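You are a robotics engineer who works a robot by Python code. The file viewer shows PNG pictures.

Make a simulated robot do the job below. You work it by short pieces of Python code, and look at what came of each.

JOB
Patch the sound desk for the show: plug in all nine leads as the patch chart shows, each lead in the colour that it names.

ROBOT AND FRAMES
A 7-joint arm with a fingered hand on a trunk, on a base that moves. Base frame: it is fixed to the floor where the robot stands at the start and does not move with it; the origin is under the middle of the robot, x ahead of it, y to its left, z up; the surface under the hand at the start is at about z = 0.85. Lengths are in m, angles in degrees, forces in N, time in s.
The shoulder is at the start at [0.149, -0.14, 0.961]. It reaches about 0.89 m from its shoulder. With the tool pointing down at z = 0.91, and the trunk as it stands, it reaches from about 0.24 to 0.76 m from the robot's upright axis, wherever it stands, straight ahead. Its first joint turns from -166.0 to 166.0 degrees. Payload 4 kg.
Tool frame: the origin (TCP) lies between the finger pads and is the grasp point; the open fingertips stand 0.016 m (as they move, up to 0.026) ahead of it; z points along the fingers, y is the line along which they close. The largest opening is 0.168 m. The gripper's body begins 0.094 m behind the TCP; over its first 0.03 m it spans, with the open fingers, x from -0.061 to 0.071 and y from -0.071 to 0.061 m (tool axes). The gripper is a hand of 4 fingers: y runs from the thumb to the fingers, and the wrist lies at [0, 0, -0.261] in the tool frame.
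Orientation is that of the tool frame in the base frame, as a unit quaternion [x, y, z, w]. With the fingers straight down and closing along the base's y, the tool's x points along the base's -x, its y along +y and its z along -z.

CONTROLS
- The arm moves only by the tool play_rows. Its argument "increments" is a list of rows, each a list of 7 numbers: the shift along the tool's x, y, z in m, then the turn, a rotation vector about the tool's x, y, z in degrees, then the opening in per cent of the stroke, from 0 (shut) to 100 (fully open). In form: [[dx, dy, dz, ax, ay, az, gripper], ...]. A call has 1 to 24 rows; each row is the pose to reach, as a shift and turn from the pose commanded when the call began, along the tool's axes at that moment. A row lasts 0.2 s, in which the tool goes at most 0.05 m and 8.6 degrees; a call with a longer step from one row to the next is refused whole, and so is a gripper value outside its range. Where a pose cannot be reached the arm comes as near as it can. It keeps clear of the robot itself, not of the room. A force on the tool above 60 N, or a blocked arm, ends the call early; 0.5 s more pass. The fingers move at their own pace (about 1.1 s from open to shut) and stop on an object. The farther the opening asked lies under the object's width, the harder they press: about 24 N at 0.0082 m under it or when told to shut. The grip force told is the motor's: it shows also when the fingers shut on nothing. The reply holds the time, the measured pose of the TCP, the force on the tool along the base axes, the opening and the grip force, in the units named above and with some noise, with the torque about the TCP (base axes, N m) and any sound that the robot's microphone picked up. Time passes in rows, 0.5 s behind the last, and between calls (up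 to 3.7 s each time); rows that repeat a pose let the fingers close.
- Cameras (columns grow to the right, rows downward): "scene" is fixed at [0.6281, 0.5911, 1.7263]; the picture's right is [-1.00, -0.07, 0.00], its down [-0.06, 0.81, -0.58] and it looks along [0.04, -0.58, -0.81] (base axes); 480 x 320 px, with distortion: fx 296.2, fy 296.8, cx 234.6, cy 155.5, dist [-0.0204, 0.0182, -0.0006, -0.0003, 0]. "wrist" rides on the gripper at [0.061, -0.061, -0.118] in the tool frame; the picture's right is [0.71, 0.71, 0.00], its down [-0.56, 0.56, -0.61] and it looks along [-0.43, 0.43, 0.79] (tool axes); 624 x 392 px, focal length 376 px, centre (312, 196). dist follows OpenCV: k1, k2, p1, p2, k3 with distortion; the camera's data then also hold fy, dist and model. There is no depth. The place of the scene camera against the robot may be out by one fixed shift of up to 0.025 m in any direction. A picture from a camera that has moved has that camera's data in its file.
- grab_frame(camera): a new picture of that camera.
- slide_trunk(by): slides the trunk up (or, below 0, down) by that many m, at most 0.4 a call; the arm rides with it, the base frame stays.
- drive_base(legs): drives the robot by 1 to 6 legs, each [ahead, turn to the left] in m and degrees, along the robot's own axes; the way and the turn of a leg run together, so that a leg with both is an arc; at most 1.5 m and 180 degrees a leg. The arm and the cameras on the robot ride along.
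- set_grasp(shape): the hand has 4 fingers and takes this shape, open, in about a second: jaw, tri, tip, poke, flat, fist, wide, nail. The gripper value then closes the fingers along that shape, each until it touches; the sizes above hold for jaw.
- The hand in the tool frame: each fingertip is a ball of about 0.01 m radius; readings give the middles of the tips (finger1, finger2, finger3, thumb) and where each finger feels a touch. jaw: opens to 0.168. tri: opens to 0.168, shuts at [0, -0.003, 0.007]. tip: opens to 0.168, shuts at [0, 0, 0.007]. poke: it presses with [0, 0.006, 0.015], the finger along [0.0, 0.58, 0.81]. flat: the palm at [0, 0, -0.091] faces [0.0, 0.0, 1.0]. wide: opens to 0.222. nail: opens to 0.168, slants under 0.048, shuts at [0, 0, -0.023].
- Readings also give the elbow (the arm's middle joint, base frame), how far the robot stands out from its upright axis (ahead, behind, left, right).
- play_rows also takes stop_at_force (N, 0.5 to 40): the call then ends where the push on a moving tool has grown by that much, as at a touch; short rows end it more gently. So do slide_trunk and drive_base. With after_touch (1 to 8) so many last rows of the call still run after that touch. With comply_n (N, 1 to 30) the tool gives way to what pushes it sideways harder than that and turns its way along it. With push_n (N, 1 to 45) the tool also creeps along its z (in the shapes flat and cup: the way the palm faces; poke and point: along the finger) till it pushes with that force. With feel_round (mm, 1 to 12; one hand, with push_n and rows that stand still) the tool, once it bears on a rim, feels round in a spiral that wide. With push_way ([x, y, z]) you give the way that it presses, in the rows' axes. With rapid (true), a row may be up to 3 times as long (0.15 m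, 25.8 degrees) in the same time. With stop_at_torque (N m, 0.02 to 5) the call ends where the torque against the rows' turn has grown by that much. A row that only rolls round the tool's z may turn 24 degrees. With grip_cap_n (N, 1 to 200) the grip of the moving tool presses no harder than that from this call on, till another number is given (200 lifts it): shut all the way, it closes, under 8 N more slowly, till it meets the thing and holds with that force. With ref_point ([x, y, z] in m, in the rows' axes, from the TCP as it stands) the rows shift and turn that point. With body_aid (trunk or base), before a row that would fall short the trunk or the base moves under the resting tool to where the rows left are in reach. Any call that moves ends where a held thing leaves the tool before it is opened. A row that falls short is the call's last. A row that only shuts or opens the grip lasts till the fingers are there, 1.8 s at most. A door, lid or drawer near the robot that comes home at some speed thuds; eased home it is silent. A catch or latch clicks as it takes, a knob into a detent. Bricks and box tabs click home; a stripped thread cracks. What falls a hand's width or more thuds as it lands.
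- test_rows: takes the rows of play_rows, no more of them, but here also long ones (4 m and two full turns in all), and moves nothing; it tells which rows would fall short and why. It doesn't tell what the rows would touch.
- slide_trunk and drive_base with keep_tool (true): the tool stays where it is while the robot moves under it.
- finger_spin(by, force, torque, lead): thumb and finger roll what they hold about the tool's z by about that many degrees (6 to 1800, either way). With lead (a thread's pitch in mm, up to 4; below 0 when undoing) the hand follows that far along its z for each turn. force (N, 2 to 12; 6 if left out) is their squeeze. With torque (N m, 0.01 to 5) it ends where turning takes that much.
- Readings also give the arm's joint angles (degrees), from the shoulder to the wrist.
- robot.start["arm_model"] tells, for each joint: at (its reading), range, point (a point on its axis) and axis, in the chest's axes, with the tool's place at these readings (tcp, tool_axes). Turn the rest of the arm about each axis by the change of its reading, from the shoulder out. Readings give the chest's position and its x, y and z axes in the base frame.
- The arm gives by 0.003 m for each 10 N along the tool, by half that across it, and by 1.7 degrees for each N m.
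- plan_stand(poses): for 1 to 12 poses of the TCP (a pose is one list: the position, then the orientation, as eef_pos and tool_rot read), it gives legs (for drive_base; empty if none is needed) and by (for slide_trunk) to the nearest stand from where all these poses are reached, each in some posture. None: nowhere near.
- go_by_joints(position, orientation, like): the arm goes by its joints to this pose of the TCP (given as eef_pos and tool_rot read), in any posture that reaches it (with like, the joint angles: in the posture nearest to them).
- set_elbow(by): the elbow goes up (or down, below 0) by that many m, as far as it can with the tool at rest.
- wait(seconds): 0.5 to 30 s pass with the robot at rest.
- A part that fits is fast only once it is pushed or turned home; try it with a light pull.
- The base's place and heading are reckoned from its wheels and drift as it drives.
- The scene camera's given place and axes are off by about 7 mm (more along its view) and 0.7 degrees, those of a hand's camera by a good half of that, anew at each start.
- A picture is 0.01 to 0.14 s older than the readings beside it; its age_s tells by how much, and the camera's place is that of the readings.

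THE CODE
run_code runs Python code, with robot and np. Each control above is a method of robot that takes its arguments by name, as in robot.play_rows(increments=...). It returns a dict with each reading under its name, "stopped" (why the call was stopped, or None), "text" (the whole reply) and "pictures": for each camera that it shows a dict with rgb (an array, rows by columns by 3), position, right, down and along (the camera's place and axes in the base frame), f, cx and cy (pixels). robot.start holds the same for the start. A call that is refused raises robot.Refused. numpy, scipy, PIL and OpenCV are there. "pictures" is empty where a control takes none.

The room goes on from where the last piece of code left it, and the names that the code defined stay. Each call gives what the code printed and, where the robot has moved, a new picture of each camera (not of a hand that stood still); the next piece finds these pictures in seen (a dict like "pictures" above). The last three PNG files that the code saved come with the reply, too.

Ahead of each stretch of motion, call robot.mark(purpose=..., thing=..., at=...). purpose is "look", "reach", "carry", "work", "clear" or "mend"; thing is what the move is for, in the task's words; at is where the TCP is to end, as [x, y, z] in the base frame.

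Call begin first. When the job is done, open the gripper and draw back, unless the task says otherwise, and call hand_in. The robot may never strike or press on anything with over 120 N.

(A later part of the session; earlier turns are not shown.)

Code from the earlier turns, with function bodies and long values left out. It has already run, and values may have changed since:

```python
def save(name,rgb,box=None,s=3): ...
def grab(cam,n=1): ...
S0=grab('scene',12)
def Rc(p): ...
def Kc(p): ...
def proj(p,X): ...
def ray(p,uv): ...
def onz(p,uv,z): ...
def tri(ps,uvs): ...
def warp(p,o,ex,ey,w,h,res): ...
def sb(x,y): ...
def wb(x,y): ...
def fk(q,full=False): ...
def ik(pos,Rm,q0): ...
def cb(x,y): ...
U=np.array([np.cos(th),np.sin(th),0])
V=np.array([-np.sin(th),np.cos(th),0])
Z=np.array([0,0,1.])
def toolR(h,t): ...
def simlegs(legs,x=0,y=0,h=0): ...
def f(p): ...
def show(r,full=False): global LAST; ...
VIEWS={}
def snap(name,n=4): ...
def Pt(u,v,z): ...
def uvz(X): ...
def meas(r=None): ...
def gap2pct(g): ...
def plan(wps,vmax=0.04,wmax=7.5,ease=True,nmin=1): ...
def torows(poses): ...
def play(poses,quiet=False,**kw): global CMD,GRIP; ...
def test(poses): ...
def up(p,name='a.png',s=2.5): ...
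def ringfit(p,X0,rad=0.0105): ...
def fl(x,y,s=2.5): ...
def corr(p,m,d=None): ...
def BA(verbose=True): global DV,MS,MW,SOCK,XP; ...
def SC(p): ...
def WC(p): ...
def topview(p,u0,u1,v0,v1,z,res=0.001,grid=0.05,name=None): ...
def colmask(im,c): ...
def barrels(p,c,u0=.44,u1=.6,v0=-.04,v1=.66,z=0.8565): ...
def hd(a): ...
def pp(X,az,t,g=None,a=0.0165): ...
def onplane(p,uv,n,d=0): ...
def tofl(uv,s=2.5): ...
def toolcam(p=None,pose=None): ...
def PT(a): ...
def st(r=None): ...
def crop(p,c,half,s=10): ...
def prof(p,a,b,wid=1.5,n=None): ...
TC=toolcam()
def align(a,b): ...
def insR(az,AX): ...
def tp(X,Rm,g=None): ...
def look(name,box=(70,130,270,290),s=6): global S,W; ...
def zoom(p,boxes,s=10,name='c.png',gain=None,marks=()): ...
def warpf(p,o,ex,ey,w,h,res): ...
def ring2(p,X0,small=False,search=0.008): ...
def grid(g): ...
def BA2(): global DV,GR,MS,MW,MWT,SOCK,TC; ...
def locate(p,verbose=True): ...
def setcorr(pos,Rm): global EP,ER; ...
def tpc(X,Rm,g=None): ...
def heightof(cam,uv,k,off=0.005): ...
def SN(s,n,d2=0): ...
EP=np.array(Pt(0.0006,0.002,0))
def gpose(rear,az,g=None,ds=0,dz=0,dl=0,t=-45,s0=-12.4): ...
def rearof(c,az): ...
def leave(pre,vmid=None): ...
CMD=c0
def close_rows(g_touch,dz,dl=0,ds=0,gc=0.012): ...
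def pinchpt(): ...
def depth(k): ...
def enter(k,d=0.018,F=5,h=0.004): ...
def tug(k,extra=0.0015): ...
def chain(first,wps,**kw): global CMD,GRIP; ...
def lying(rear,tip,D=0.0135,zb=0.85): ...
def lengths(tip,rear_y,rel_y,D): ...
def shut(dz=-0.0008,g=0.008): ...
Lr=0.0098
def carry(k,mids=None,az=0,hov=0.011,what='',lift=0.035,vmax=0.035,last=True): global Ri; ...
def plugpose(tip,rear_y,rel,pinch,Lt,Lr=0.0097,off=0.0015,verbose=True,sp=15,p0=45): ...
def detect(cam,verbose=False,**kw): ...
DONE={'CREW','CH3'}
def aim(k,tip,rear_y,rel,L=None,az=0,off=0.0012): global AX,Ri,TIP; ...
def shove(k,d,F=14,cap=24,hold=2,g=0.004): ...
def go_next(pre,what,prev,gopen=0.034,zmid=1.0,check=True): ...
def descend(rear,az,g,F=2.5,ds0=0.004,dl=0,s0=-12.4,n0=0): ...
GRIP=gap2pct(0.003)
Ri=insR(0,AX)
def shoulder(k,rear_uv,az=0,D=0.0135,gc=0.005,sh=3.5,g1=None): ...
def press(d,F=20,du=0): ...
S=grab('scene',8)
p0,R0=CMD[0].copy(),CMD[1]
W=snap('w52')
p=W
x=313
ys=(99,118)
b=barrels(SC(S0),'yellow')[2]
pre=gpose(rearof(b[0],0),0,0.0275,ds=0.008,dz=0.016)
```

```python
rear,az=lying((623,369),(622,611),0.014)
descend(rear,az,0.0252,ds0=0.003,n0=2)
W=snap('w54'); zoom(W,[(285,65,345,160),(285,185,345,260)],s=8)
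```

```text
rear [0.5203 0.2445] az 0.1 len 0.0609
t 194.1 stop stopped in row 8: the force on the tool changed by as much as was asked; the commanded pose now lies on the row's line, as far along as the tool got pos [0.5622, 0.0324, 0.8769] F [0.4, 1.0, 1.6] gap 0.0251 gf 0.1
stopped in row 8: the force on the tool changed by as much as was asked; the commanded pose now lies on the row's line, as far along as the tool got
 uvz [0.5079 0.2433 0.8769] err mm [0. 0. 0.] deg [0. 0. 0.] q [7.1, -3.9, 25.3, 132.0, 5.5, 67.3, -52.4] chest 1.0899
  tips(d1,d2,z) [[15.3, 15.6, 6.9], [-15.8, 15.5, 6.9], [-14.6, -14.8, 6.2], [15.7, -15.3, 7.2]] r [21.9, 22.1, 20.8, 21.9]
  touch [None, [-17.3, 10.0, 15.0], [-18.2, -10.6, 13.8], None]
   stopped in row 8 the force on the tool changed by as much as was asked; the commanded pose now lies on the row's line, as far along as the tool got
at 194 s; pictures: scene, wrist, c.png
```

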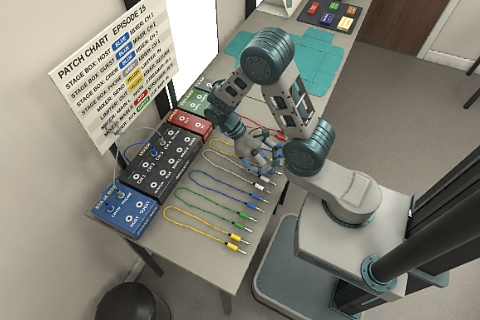

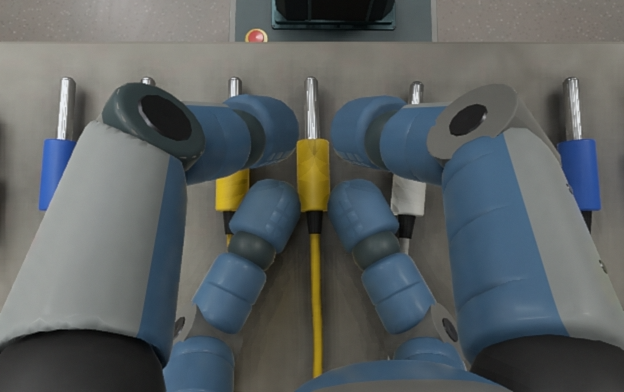

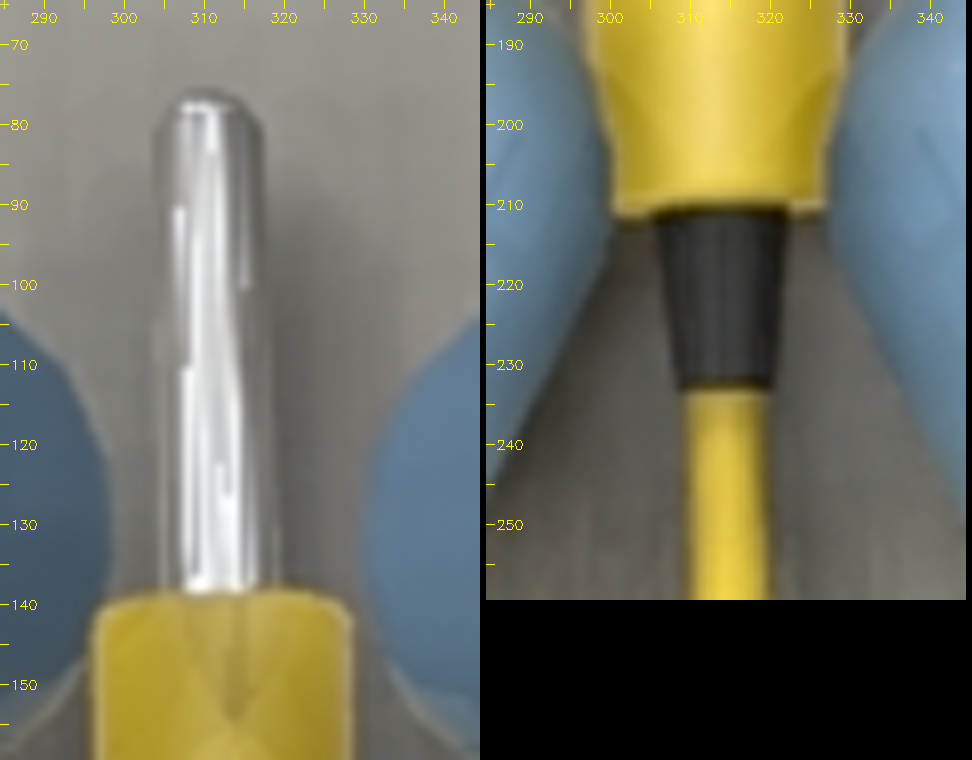

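```python
def shut(dz=-0.0008,g=0.010,ds=0):
    p0,R0=CMD[0].copy(),CMD[1]; h=-R0[:,2].copy(); h[2]=0; h/=np.linalg.norm(h)
    ps=[(p0+ds*h+0.0005*Z,R0,GRIP),(p0+ds*h+dz*Z,R0,GRIP)] if abs(ds)>0.001 else []
    play(ps+[(p0+ds*h+dz*Z,R0,gap2pct(g))]*4,grip_cap_n=12); st()
shut(ds=-0.0025)
W=snap('w55'); zoom(W,[(290,60,345,135),(285,195,345,260)])
```

```text
t 200.3 stop None pos [0.5599, 0.0326, 0.8764] F [0.4, 0.5, -0.4] gap 0.0175 gf 11.6
 uvz [0.5057 0.2426 0.8764] err mm [ 0.3 -0.7  0.3] deg [0. 0. 0.] q [7.1, -3.9, 25.1, 132.6, 5.4, 67.0, -52.4] chest 1.09
  tips(d1,d2,z) [[5.9, 6.4, 2.5], [-12.1, 12.5, 5.9], [-11.7, -12.2, 6.1], [7.6, -7.2, 3.2]] r [8.7, 17.4, 16.9, 10.5]
  touch [None, [-14.1, 6.9, 7.2], [-13.5, -6.4, 8.4], None]
   mean force [-0.01, -0.03, 0.13]
at 201 s; pictures: scene, wrist, c.png
```

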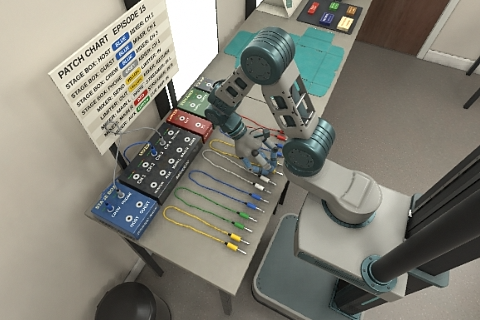

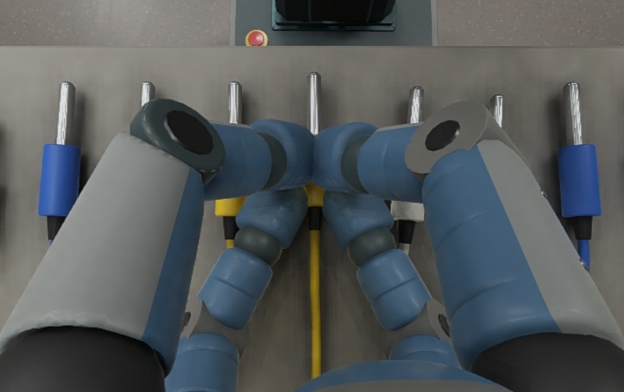

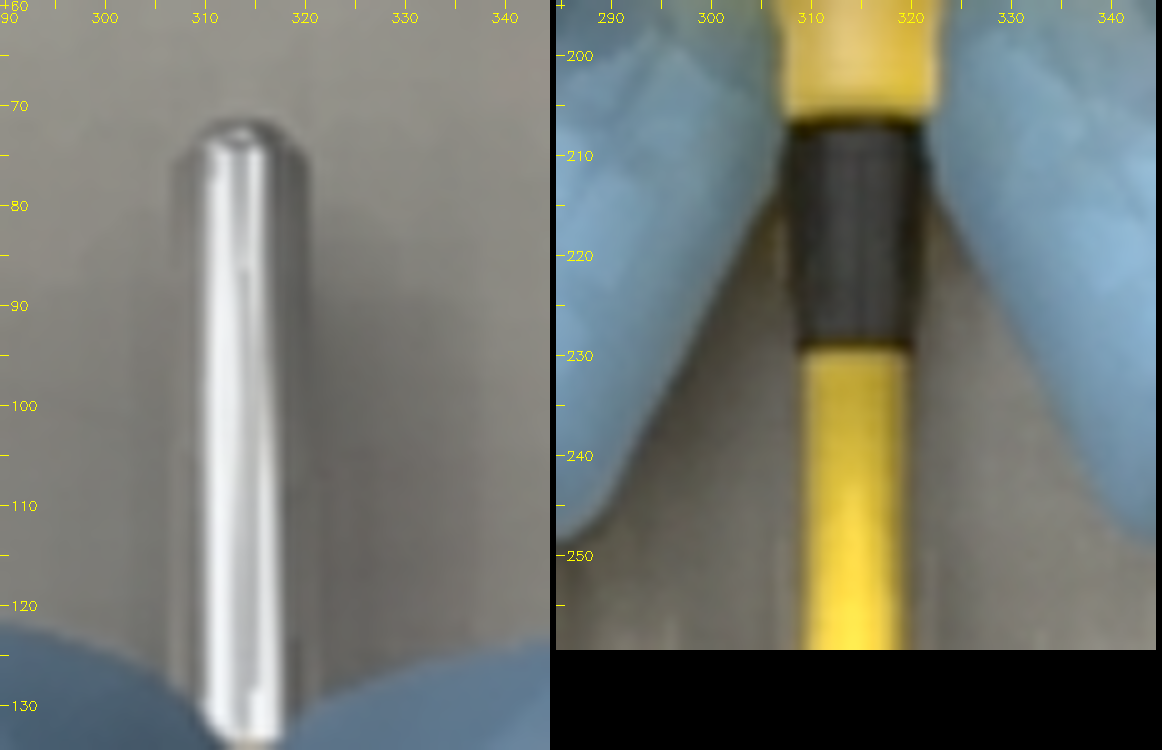

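```python
EO=0.0058; Lt=0.0609
TIP,AX=plugpose((313.5,71.0),206.2,(314.3,229.5),pinchpt(),Lt,Lr,off=0.0015,sp=3)
carry('RETURN',what='yellow lead, first plug',hov=0.010)
def hover_look(name,box=(70,60,330,290),s=4):
    look(name,box,s); a=proj(TC,TIP)[0]; zoom(W,[(int(a[0])-28,int(a[1])-35,int(a[0])+28,int(a[1])+45),(290,190,340,255)])
hover_look('w56')
```

```text
rear [-18.1   0.3   6.1] pitch,yaw [45.1 -0.6] sd [0.4 0.1 0.6 0.6 0.2] tip [25.  -0.4 49.1] pinch from rear 4.3 res [-0.  -0.1  0.  -0.9  1.   0.4  0. ]
t 206.4 stop None pos [0.8968, -0.052, 0.9687] F [-0.1, -0.2, 0.4] gap 0.0174 gf 12.4
 uvz [0.8495 0.2922 0.9687] err mm [0.3 2.2 0.7] deg [-0.    0.23  0.55] q [1.2, -2.8, 3.1, 137.3, 0.6, -5.2, -43.6] chest 1.09
  tips(d1,d2,z) [[5.9, 6.4, 2.5], [-12.1, 12.5, 5.9], [-11.7, -12.2, 6.1], [7.6, -7.2, 3.2]] r [8.7, 17.4, 16.9, 10.5]
  touch [None, [-14.4, 6.5, 7.9], [-14.9, -5.7, 8.3], None]
at 207 s; pictures: scene, wrist, a.png, b.png, c.png
```

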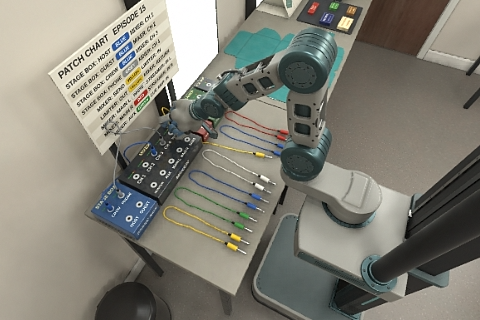

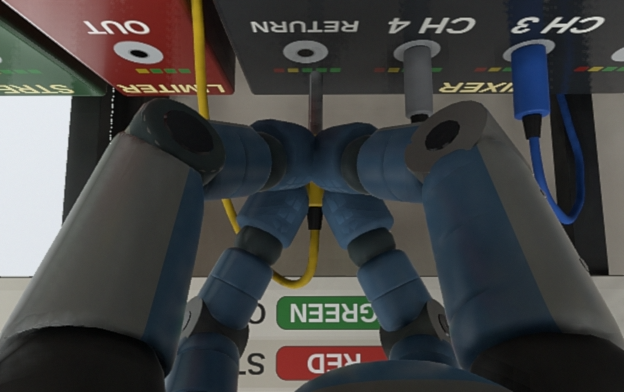

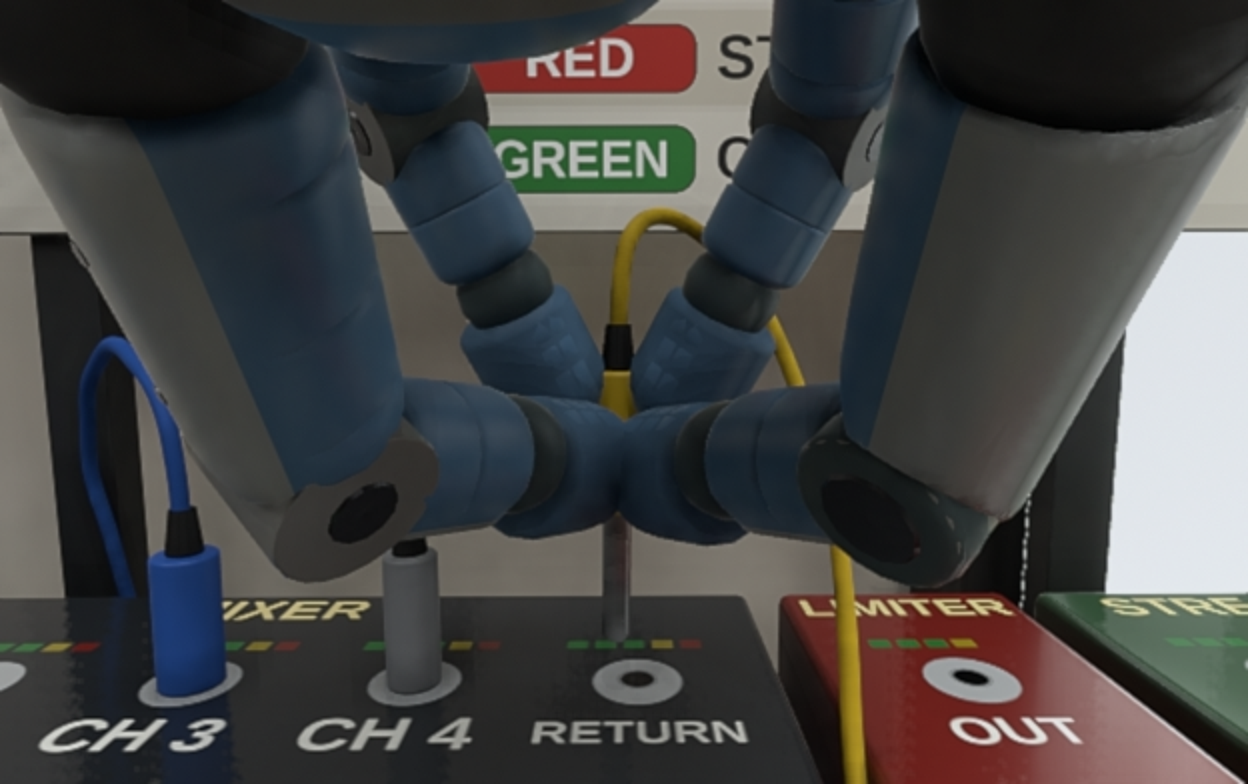

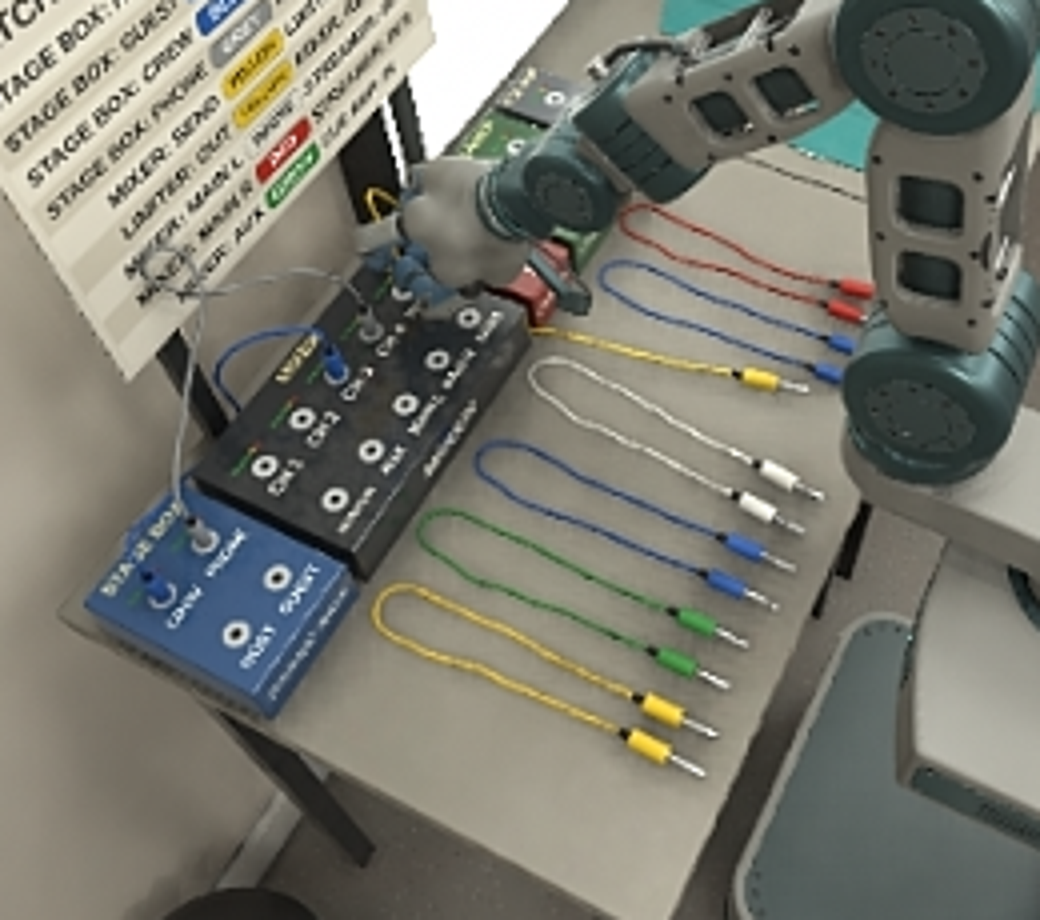

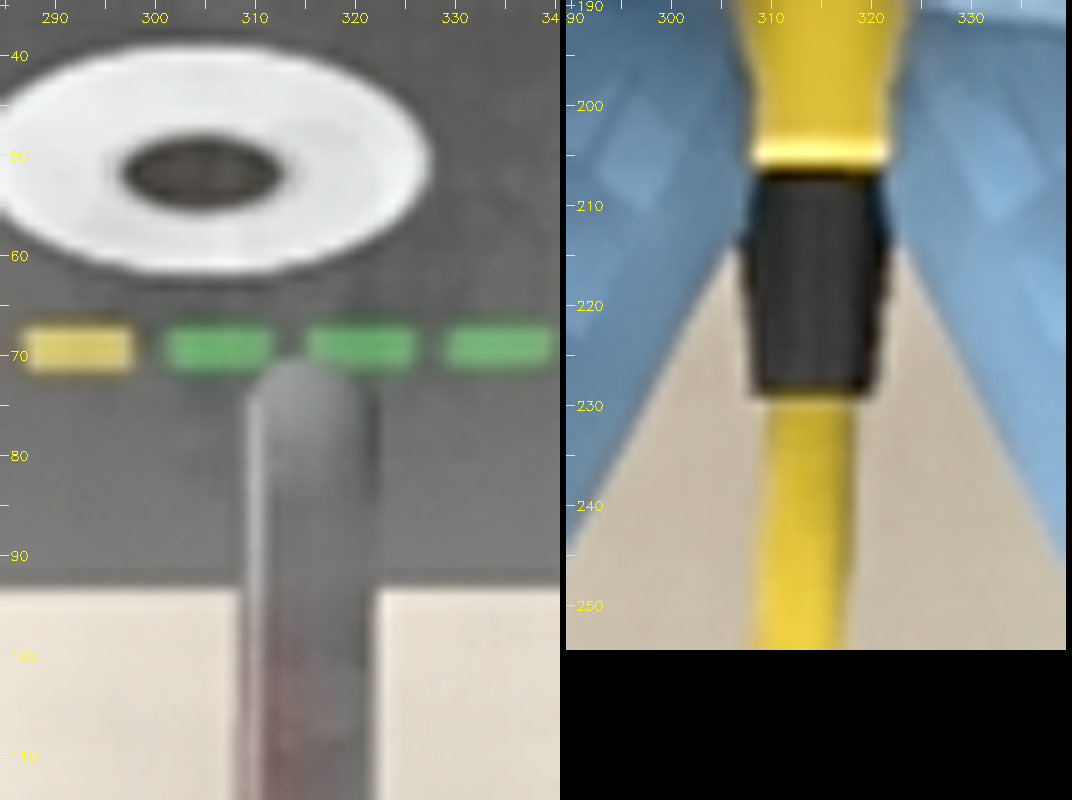

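```python
def aim(k,tip,rear_y,rel,L=None,az=0,off=0.0012):
    global TIP,AX,Ri,EP
    TIP,AX=plugpose(tip,rear_y,rel,pinchpt(),L or Lt,Lr,off=off); pos,Rm,cam=locate(W); setcorr(pos,Rm); Ri=insR(az,AX)
    EP=EP-0.45*(EP@V)*V
    print('tip-socket',(uvz(pos+Rm@TIP-SOCK[k])*1e3).round(1),'axis',uvz(Rm@AX))
aim('RETURN',(315.6,70.2),206.2,(314.2,229.2))
enter('RETURN',d=0.013,F=5)
def inlook(name):
    global W
    W=snap(name); zoom(W,[(285,65,350,145),(290,190,340,255)],s=7)
inlook('w57')
```

```text
rear [-18.4   0.4   6.6] pitch,yaw [46.1  0.2] sd [0.4 0.1 0.6 0.6 0.2] tip [25.5  0.5 48.9] pinch from rear 3.7 res [ 0.  -0.1 -0.  -1.   1.1  0.5  0.1]
 seen ['RETURN', 'LOUT'] d [ 0.95  0.47 -0.77  0.1  -0.02  0.02] res 0.01 true-CMD mm [ 0.2  3.9 -0.6] deg [0.02 0.29 0.35]
tip-socket [-0.5  4.9  9.2] axis [-0.0228  0.012  -0.9997]
t 209.1 stop None pos [0.8945, -0.0554, 0.946] F [-0.4, 0.1, 1.6] gap 0.0177 gf 12.4
 uvz [0.8486 0.2882 0.946 ] err mm [0.2 0.6 0.6] deg [-0.29  0.08  0.21] q [0.9, -2.8, 7.1, 139.8, 1.7, -13.4, -43.5] chest 1.09
  tips(d1,d2,z) [[5.9, 6.4, 2.5], [-12.1, 12.5, 5.9], [-11.7, -12.2, 6.1], [7.6, -7.2, 3.2]] r [8.7, 17.4, 16.9, 10.5]
  touch [None, [-14.5, 7.0, 7.2], [-14.3, -5.9, 8.2], None]
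depth 11.8
at 209 s; pictures: scene, wrist, c.png
```

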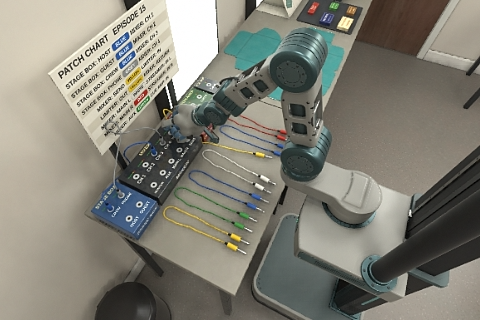

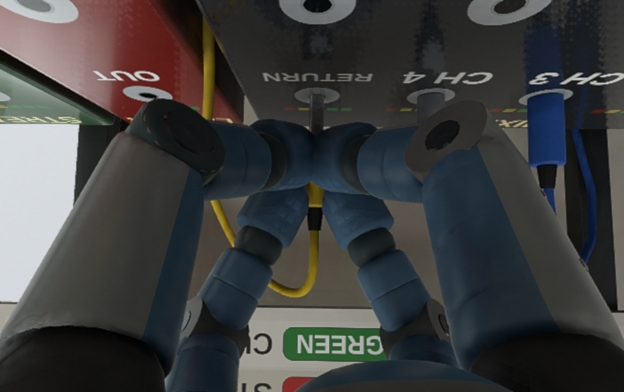

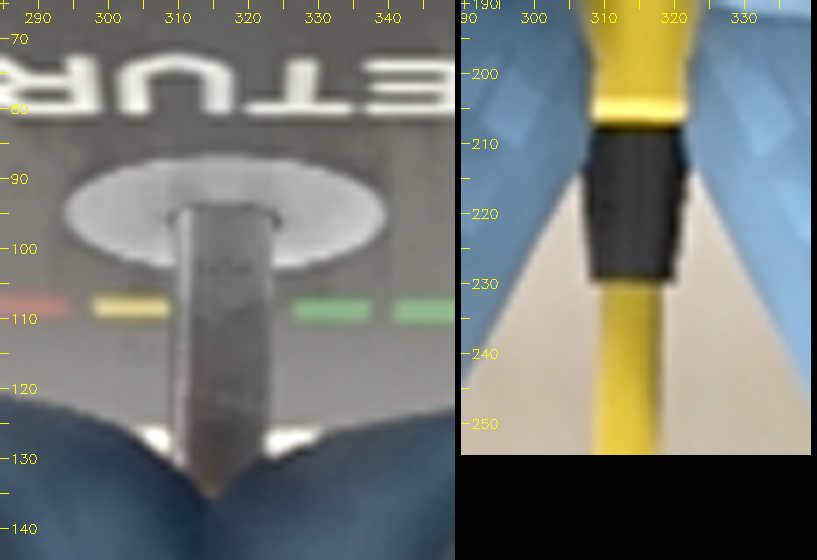

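```python
shove('RETURN',0.026,F=18,hold=1)
inlook('w58')
```

```text
t 218.3 stop None pos [0.8953, -0.0556, 0.9259] F [-2.0, 0.7, 14.3] gap 0.0171 gf 23.6
 uvz [0.8494 0.2883 0.9259] err mm [1.  0.7 6.5] deg [-0.65 -0.88  0.23] q [0.7, -2.8, 11.9, 140.5, 2.0, -19.7, -43.1] chest 1.0903
  tips(d1,d2,z) [[5.4, 5.6, 1.2], [-10.8, 10.3, 5.2], [-10.7, -10.6, 5.0], [7.4, -6.9, 1.9]] r [7.8, 14.9, 15.1, 10.1]
  touch [None, [-11.9, 5.5, 9.1], [-13.2, -5.9, 11.3], None]
   heard snap
depth 31.5
at 219 s; pictures: scene, wrist, c.png
```

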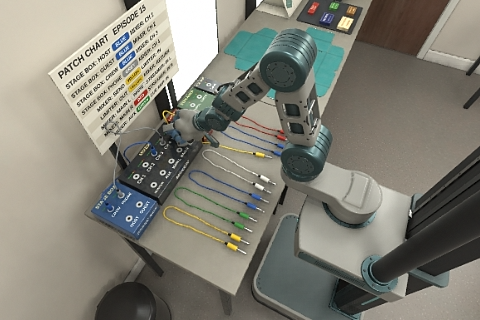

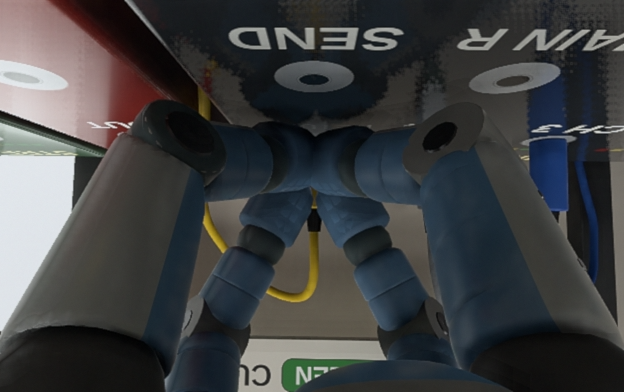

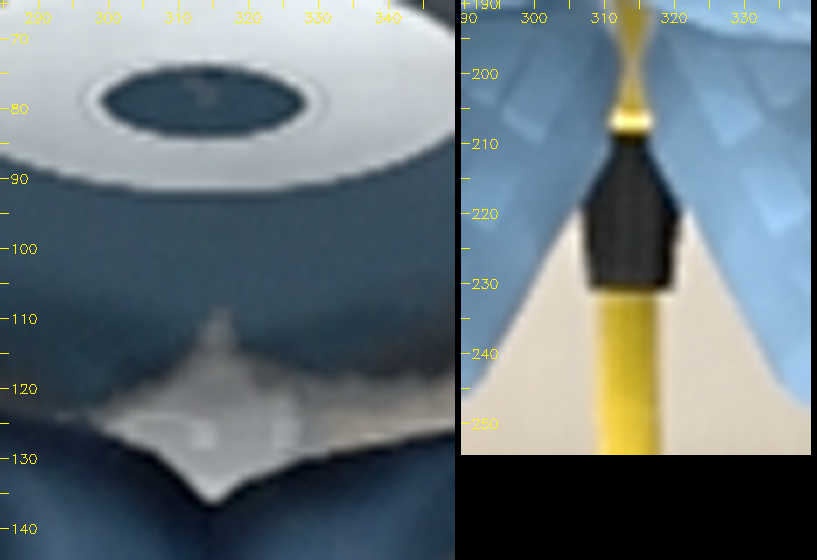

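```python
tug('RETURN',0.002); DONE.add('RETURN')
S=grab('scene',8); print(barrels(SC(S),'yellow',u1=.7)); topview(SC(S),.44,.76,.05,.37,.857,0.0004,0.02,name='a.png');
```

```text
t 219.3 stop None pos [0.8948, -0.0543, 0.9272] F [0.3, -1.2, 0.4] gap 0.0171 gf 23.5
 uvz [0.8485 0.2893 0.9272] err mm [ 0.1  1.7 -1.2] deg [-0.24  0.05  0.07] q [0.8, -2.8, 11.1, 140.3, 2.0, -17.8, -43.1] chest 1.09
  tips(d1,d2,z) [[5.4, 5.6, 1.2], [-10.8, 10.3, 5.2], [-10.7, -10.6, 5.0], [7.4, -6.9, 1.9]] r [7.8, 14.9, 15.1, 10.1]
  touch [None, [-13.6, 5.7, 10.4], [-13.1, -5.9, 10.8], None]
depth 30.6
[([0.4963, 0.5373], -0.5, [30.0, 16.9]), ([0.4995, 0.5089], -1.3, [31.4, 17.4]), ([0.5576, 0.2036], 10.1, [30.6, 16.5]), ([0.5189, 0.1002], -0.1, [22.7, 9.7])]
at 220 s; pictures: scene, wrist, a.png
```

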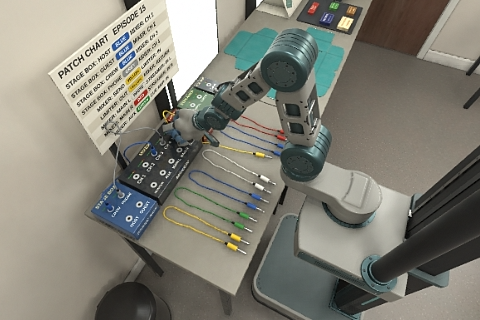

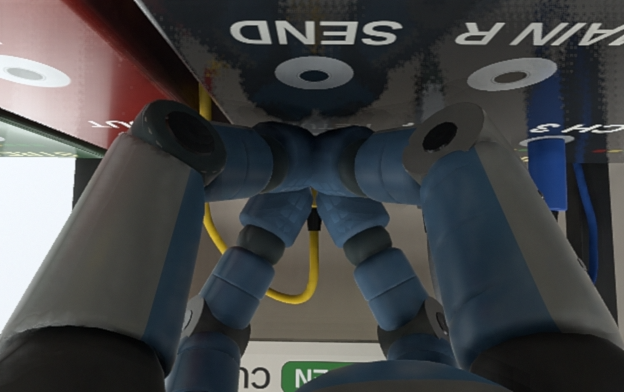

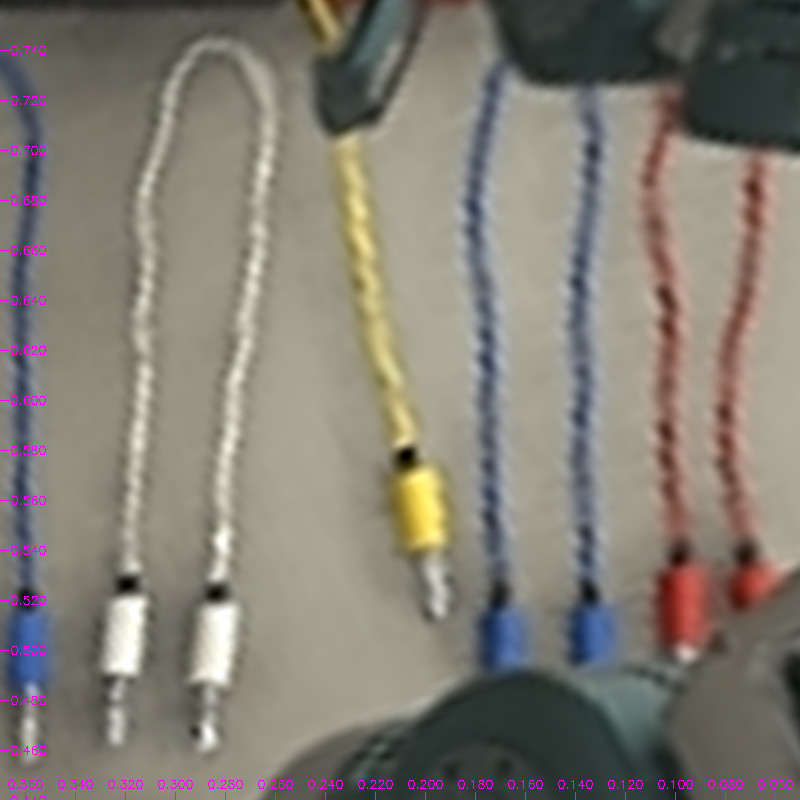

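```python
pre=gpose(rearof((0.5576,0.2036),10),10,0.026,ds=0.008,dz=0.016)
go_next(pre,'yellow lead, second plug','MIXER: RETURN'); look('w59',(70,60,330,290),4); print(barrels(toolcam(W,CMD),'yellow',u1=.7))
```

```text
t 227.1 stop None pos [0.6042, -0.025, 0.8934] F [-0.5, -0.2, -0.2] gap 0.026 gf 0.1
 uvz [0.5685 0.2061 0.8934] err mm [ 0.3  0.7 -0.2] deg [0.1 0.1 0.2] q [23.6, -29.6, 32.1, 113.9, 14.9, 78.6, -62.6] chest 1.0911
  tips(d1,d2,z) [[16.1, 16.3, 7.0], [-15.3, 15.3, 6.2], [-15.9, -16.2, 5.6], [15.8, -15.3, 6.8]] r [22.9, 21.6, 22.7, 22.0]
[([0.5569, 0.2021], 11.0, [31.1, 14.0]), ([0.5161, 0.0996], 1.6, [27.8, 7.9]), ([0.5169, 0.0699], 8.9, [30.2, 9.1])]
at 227 s; pictures: scene, wrist, a.png, b.png
```

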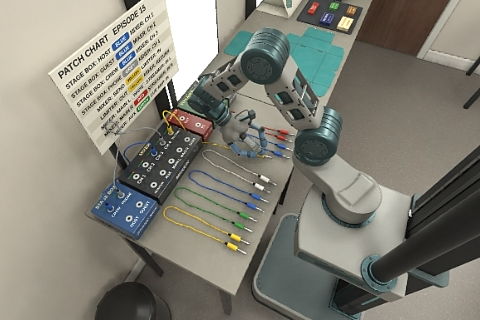

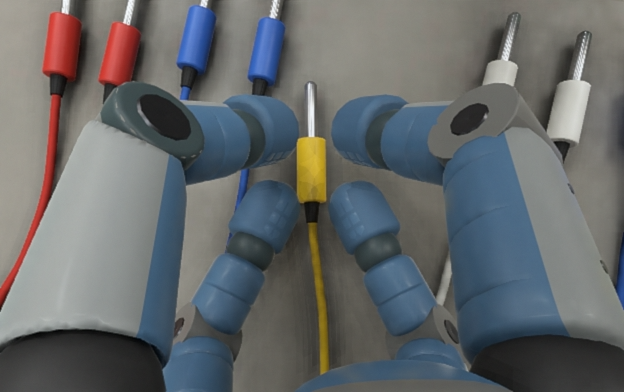

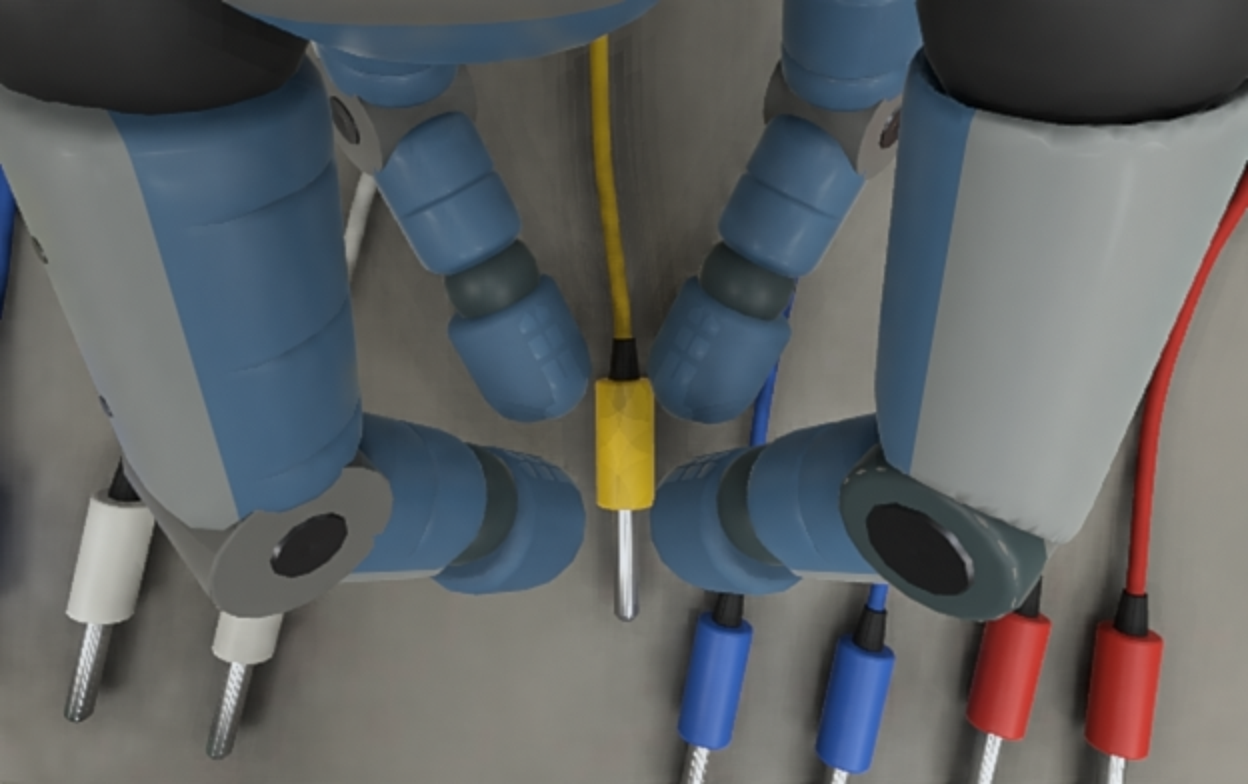

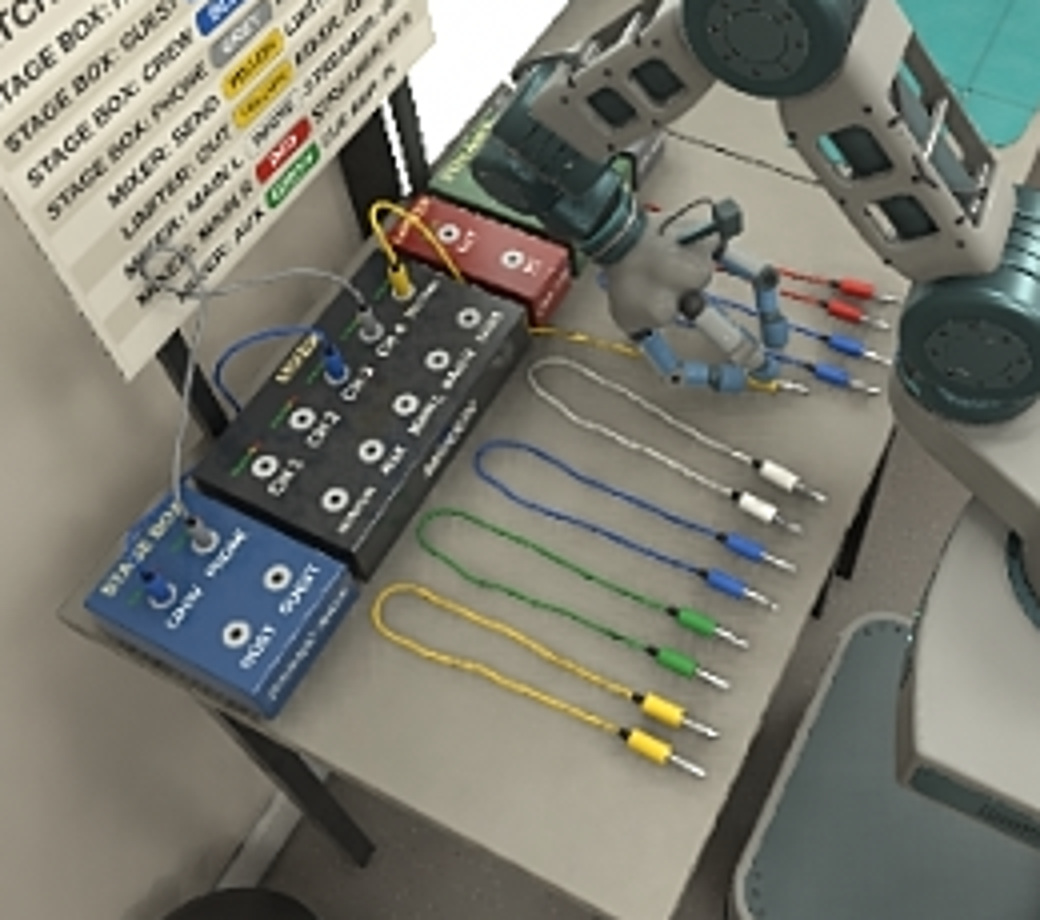

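```python
rear,az=lying((624,379),(627,620),0.014)
descend(rear,az,0.026,ds0=0.002,s0=-13.4)
W=snap('w60'); zoom(W,[(285,65,345,160),(285,185,345,260)],s=6)
```

```text
rear [0.5732 0.2054] az 11.1 len 0.0609
t 229.0 stop stopped in row 7: the force on the tool changed by as much as was asked; the commanded pose now lies on the row's line, as far along as the tool got pos [0.5959, -0.024, 0.8757] F [0.8, 0.3, 1.6] gap 0.0259 gf 0.1
stopped in row 7: the force on the tool changed by as much as was asked; the commanded pose now lies on the row's line, as far along as the tool got
 uvz [0.5604 0.2039 0.8757] err mm [0. 0. 0.] deg [0. 0. 0.] q [23.6, -29.5, 34.0, 115.9, 13.7, 74.7, -61.8] chest 1.0911
  tips(d1,d2,z) [[16.1, 16.3, 7.0], [-15.3, 15.3, 6.2], [-15.9, -16.2, 5.6], [15.8, -15.3, 6.8]] r [22.9, 21.6, 22.7, 22.0]
  touch [None, [-19.5, 10.9, 15.0], [-19.4, -9.8, 14.8], None]
   stopped in row 7 the force on the tool changed by as much as was asked; the commanded pose now lies on the row's line, as far along as the tool got
at 229 s; pictures: scene, wrist, c.png
```

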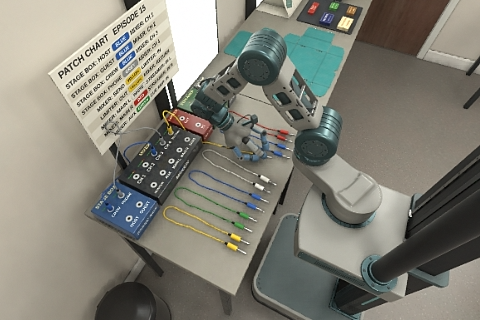

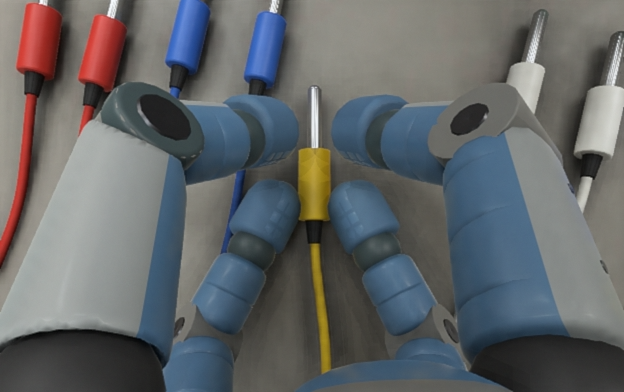

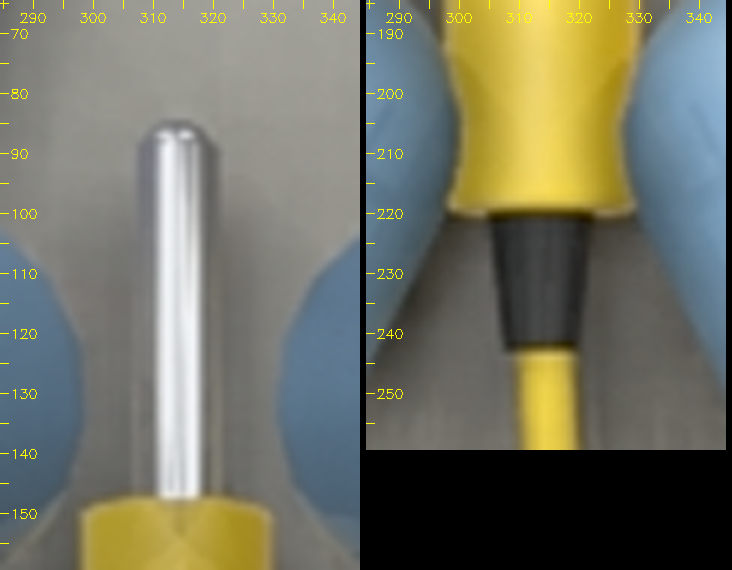

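```python
def griplook(name):
    global W
    W=snap(name); zoom(W,[(295,60,335,120),(295,195,335,255)])
shut(); griplook('w61')
```

```text
t 234.8 stop None pos [0.5957, -0.024, 0.8752] F [0.0, -0.5, 0.1] gap 0.0179 gf 11.8
 uvz [0.5603 0.2038 0.8752] err mm [-0.2 -0.1  0.3] deg [0. 0. 0.] q [23.6, -29.5, 34.0, 116.0, 13.7, 74.6, -61.7] chest 1.0911
  tips(d1,d2,z) [[6.2, 5.7, 2.4], [-13.4, 12.9, 5.7], [-12.8, -12.7, 6.0], [7.8, -8.1, 2.4]] r [8.4, 18.6, 18.0, 11.3]
  touch [None, [-13.1, 6.7, 7.8], [-12.8, -6.9, 8.2], None]
   mean force [0.14, -0.04, -0.22]
at 235 s; pictures: scene, wrist, c.png
```

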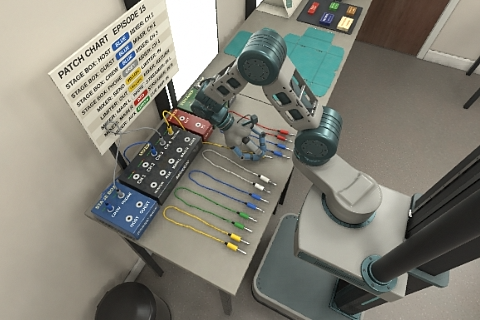

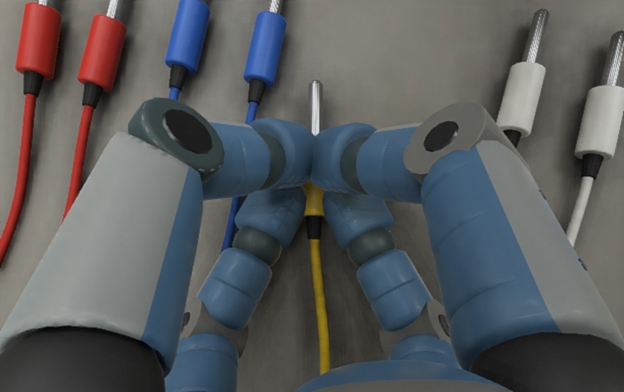

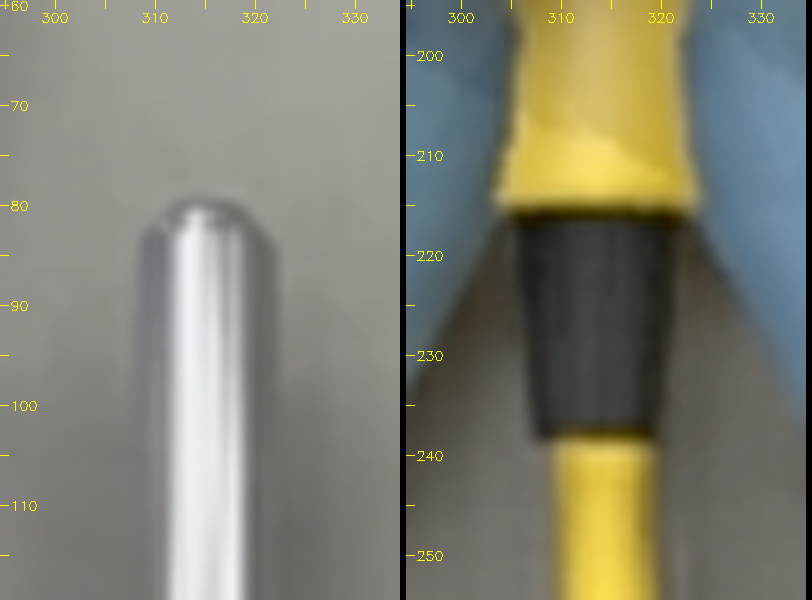

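```python
TIP,AX=plugpose((315.3,79.0),215.3,(313.4,238.4),pinchpt(),Lt,Lr,off=0.0015,sp=3)
carry('LOUT',mids=[(0.63,0.175,0.955,-5),(0.78,0.175,0.965,33)],what='yellow lead, second plug',hov=0.010)
hover_look('w62')
```

```text
rear [-20.5   0.1   3.2] pitch,yaw [44.9  0.3] sd [0.5 0.1 0.6 0.6 0.2] tip [22.4  0.4 46.3] pinch from rear 8.8 res [ 0.  -0.2 -0.  -1.2  1.4  0.7 -0. ]
t 240.7 stop None pos [0.8702, -0.1227, 0.9647] F [-0.4, -0.5, -0.8] gap 0.0179 gf 12.3
 uvz [0.8517 0.2167 0.9647] err mm [1.5 1.7 0.4] deg [ 0.16 -0.09  0.37] q [24.6, -24.2, 6.6, 133.6, -0.4, -5.1, -45.7] chest 1.0911
  tips(d1,d2,z) [[6.2, 5.7, 2.4], [-13.4, 12.9, 5.7], [-12.8, -12.7, 6.0], [7.8, -8.1, 2.4]] r [8.4, 18.6, 18.0, 11.3]
  touch [None, [-12.5, 5.9, 7.0], [-13.6, -6.4, 8.4], None]
at 242 s; pictures: scene, wrist, a.png, b.png, c.png
```

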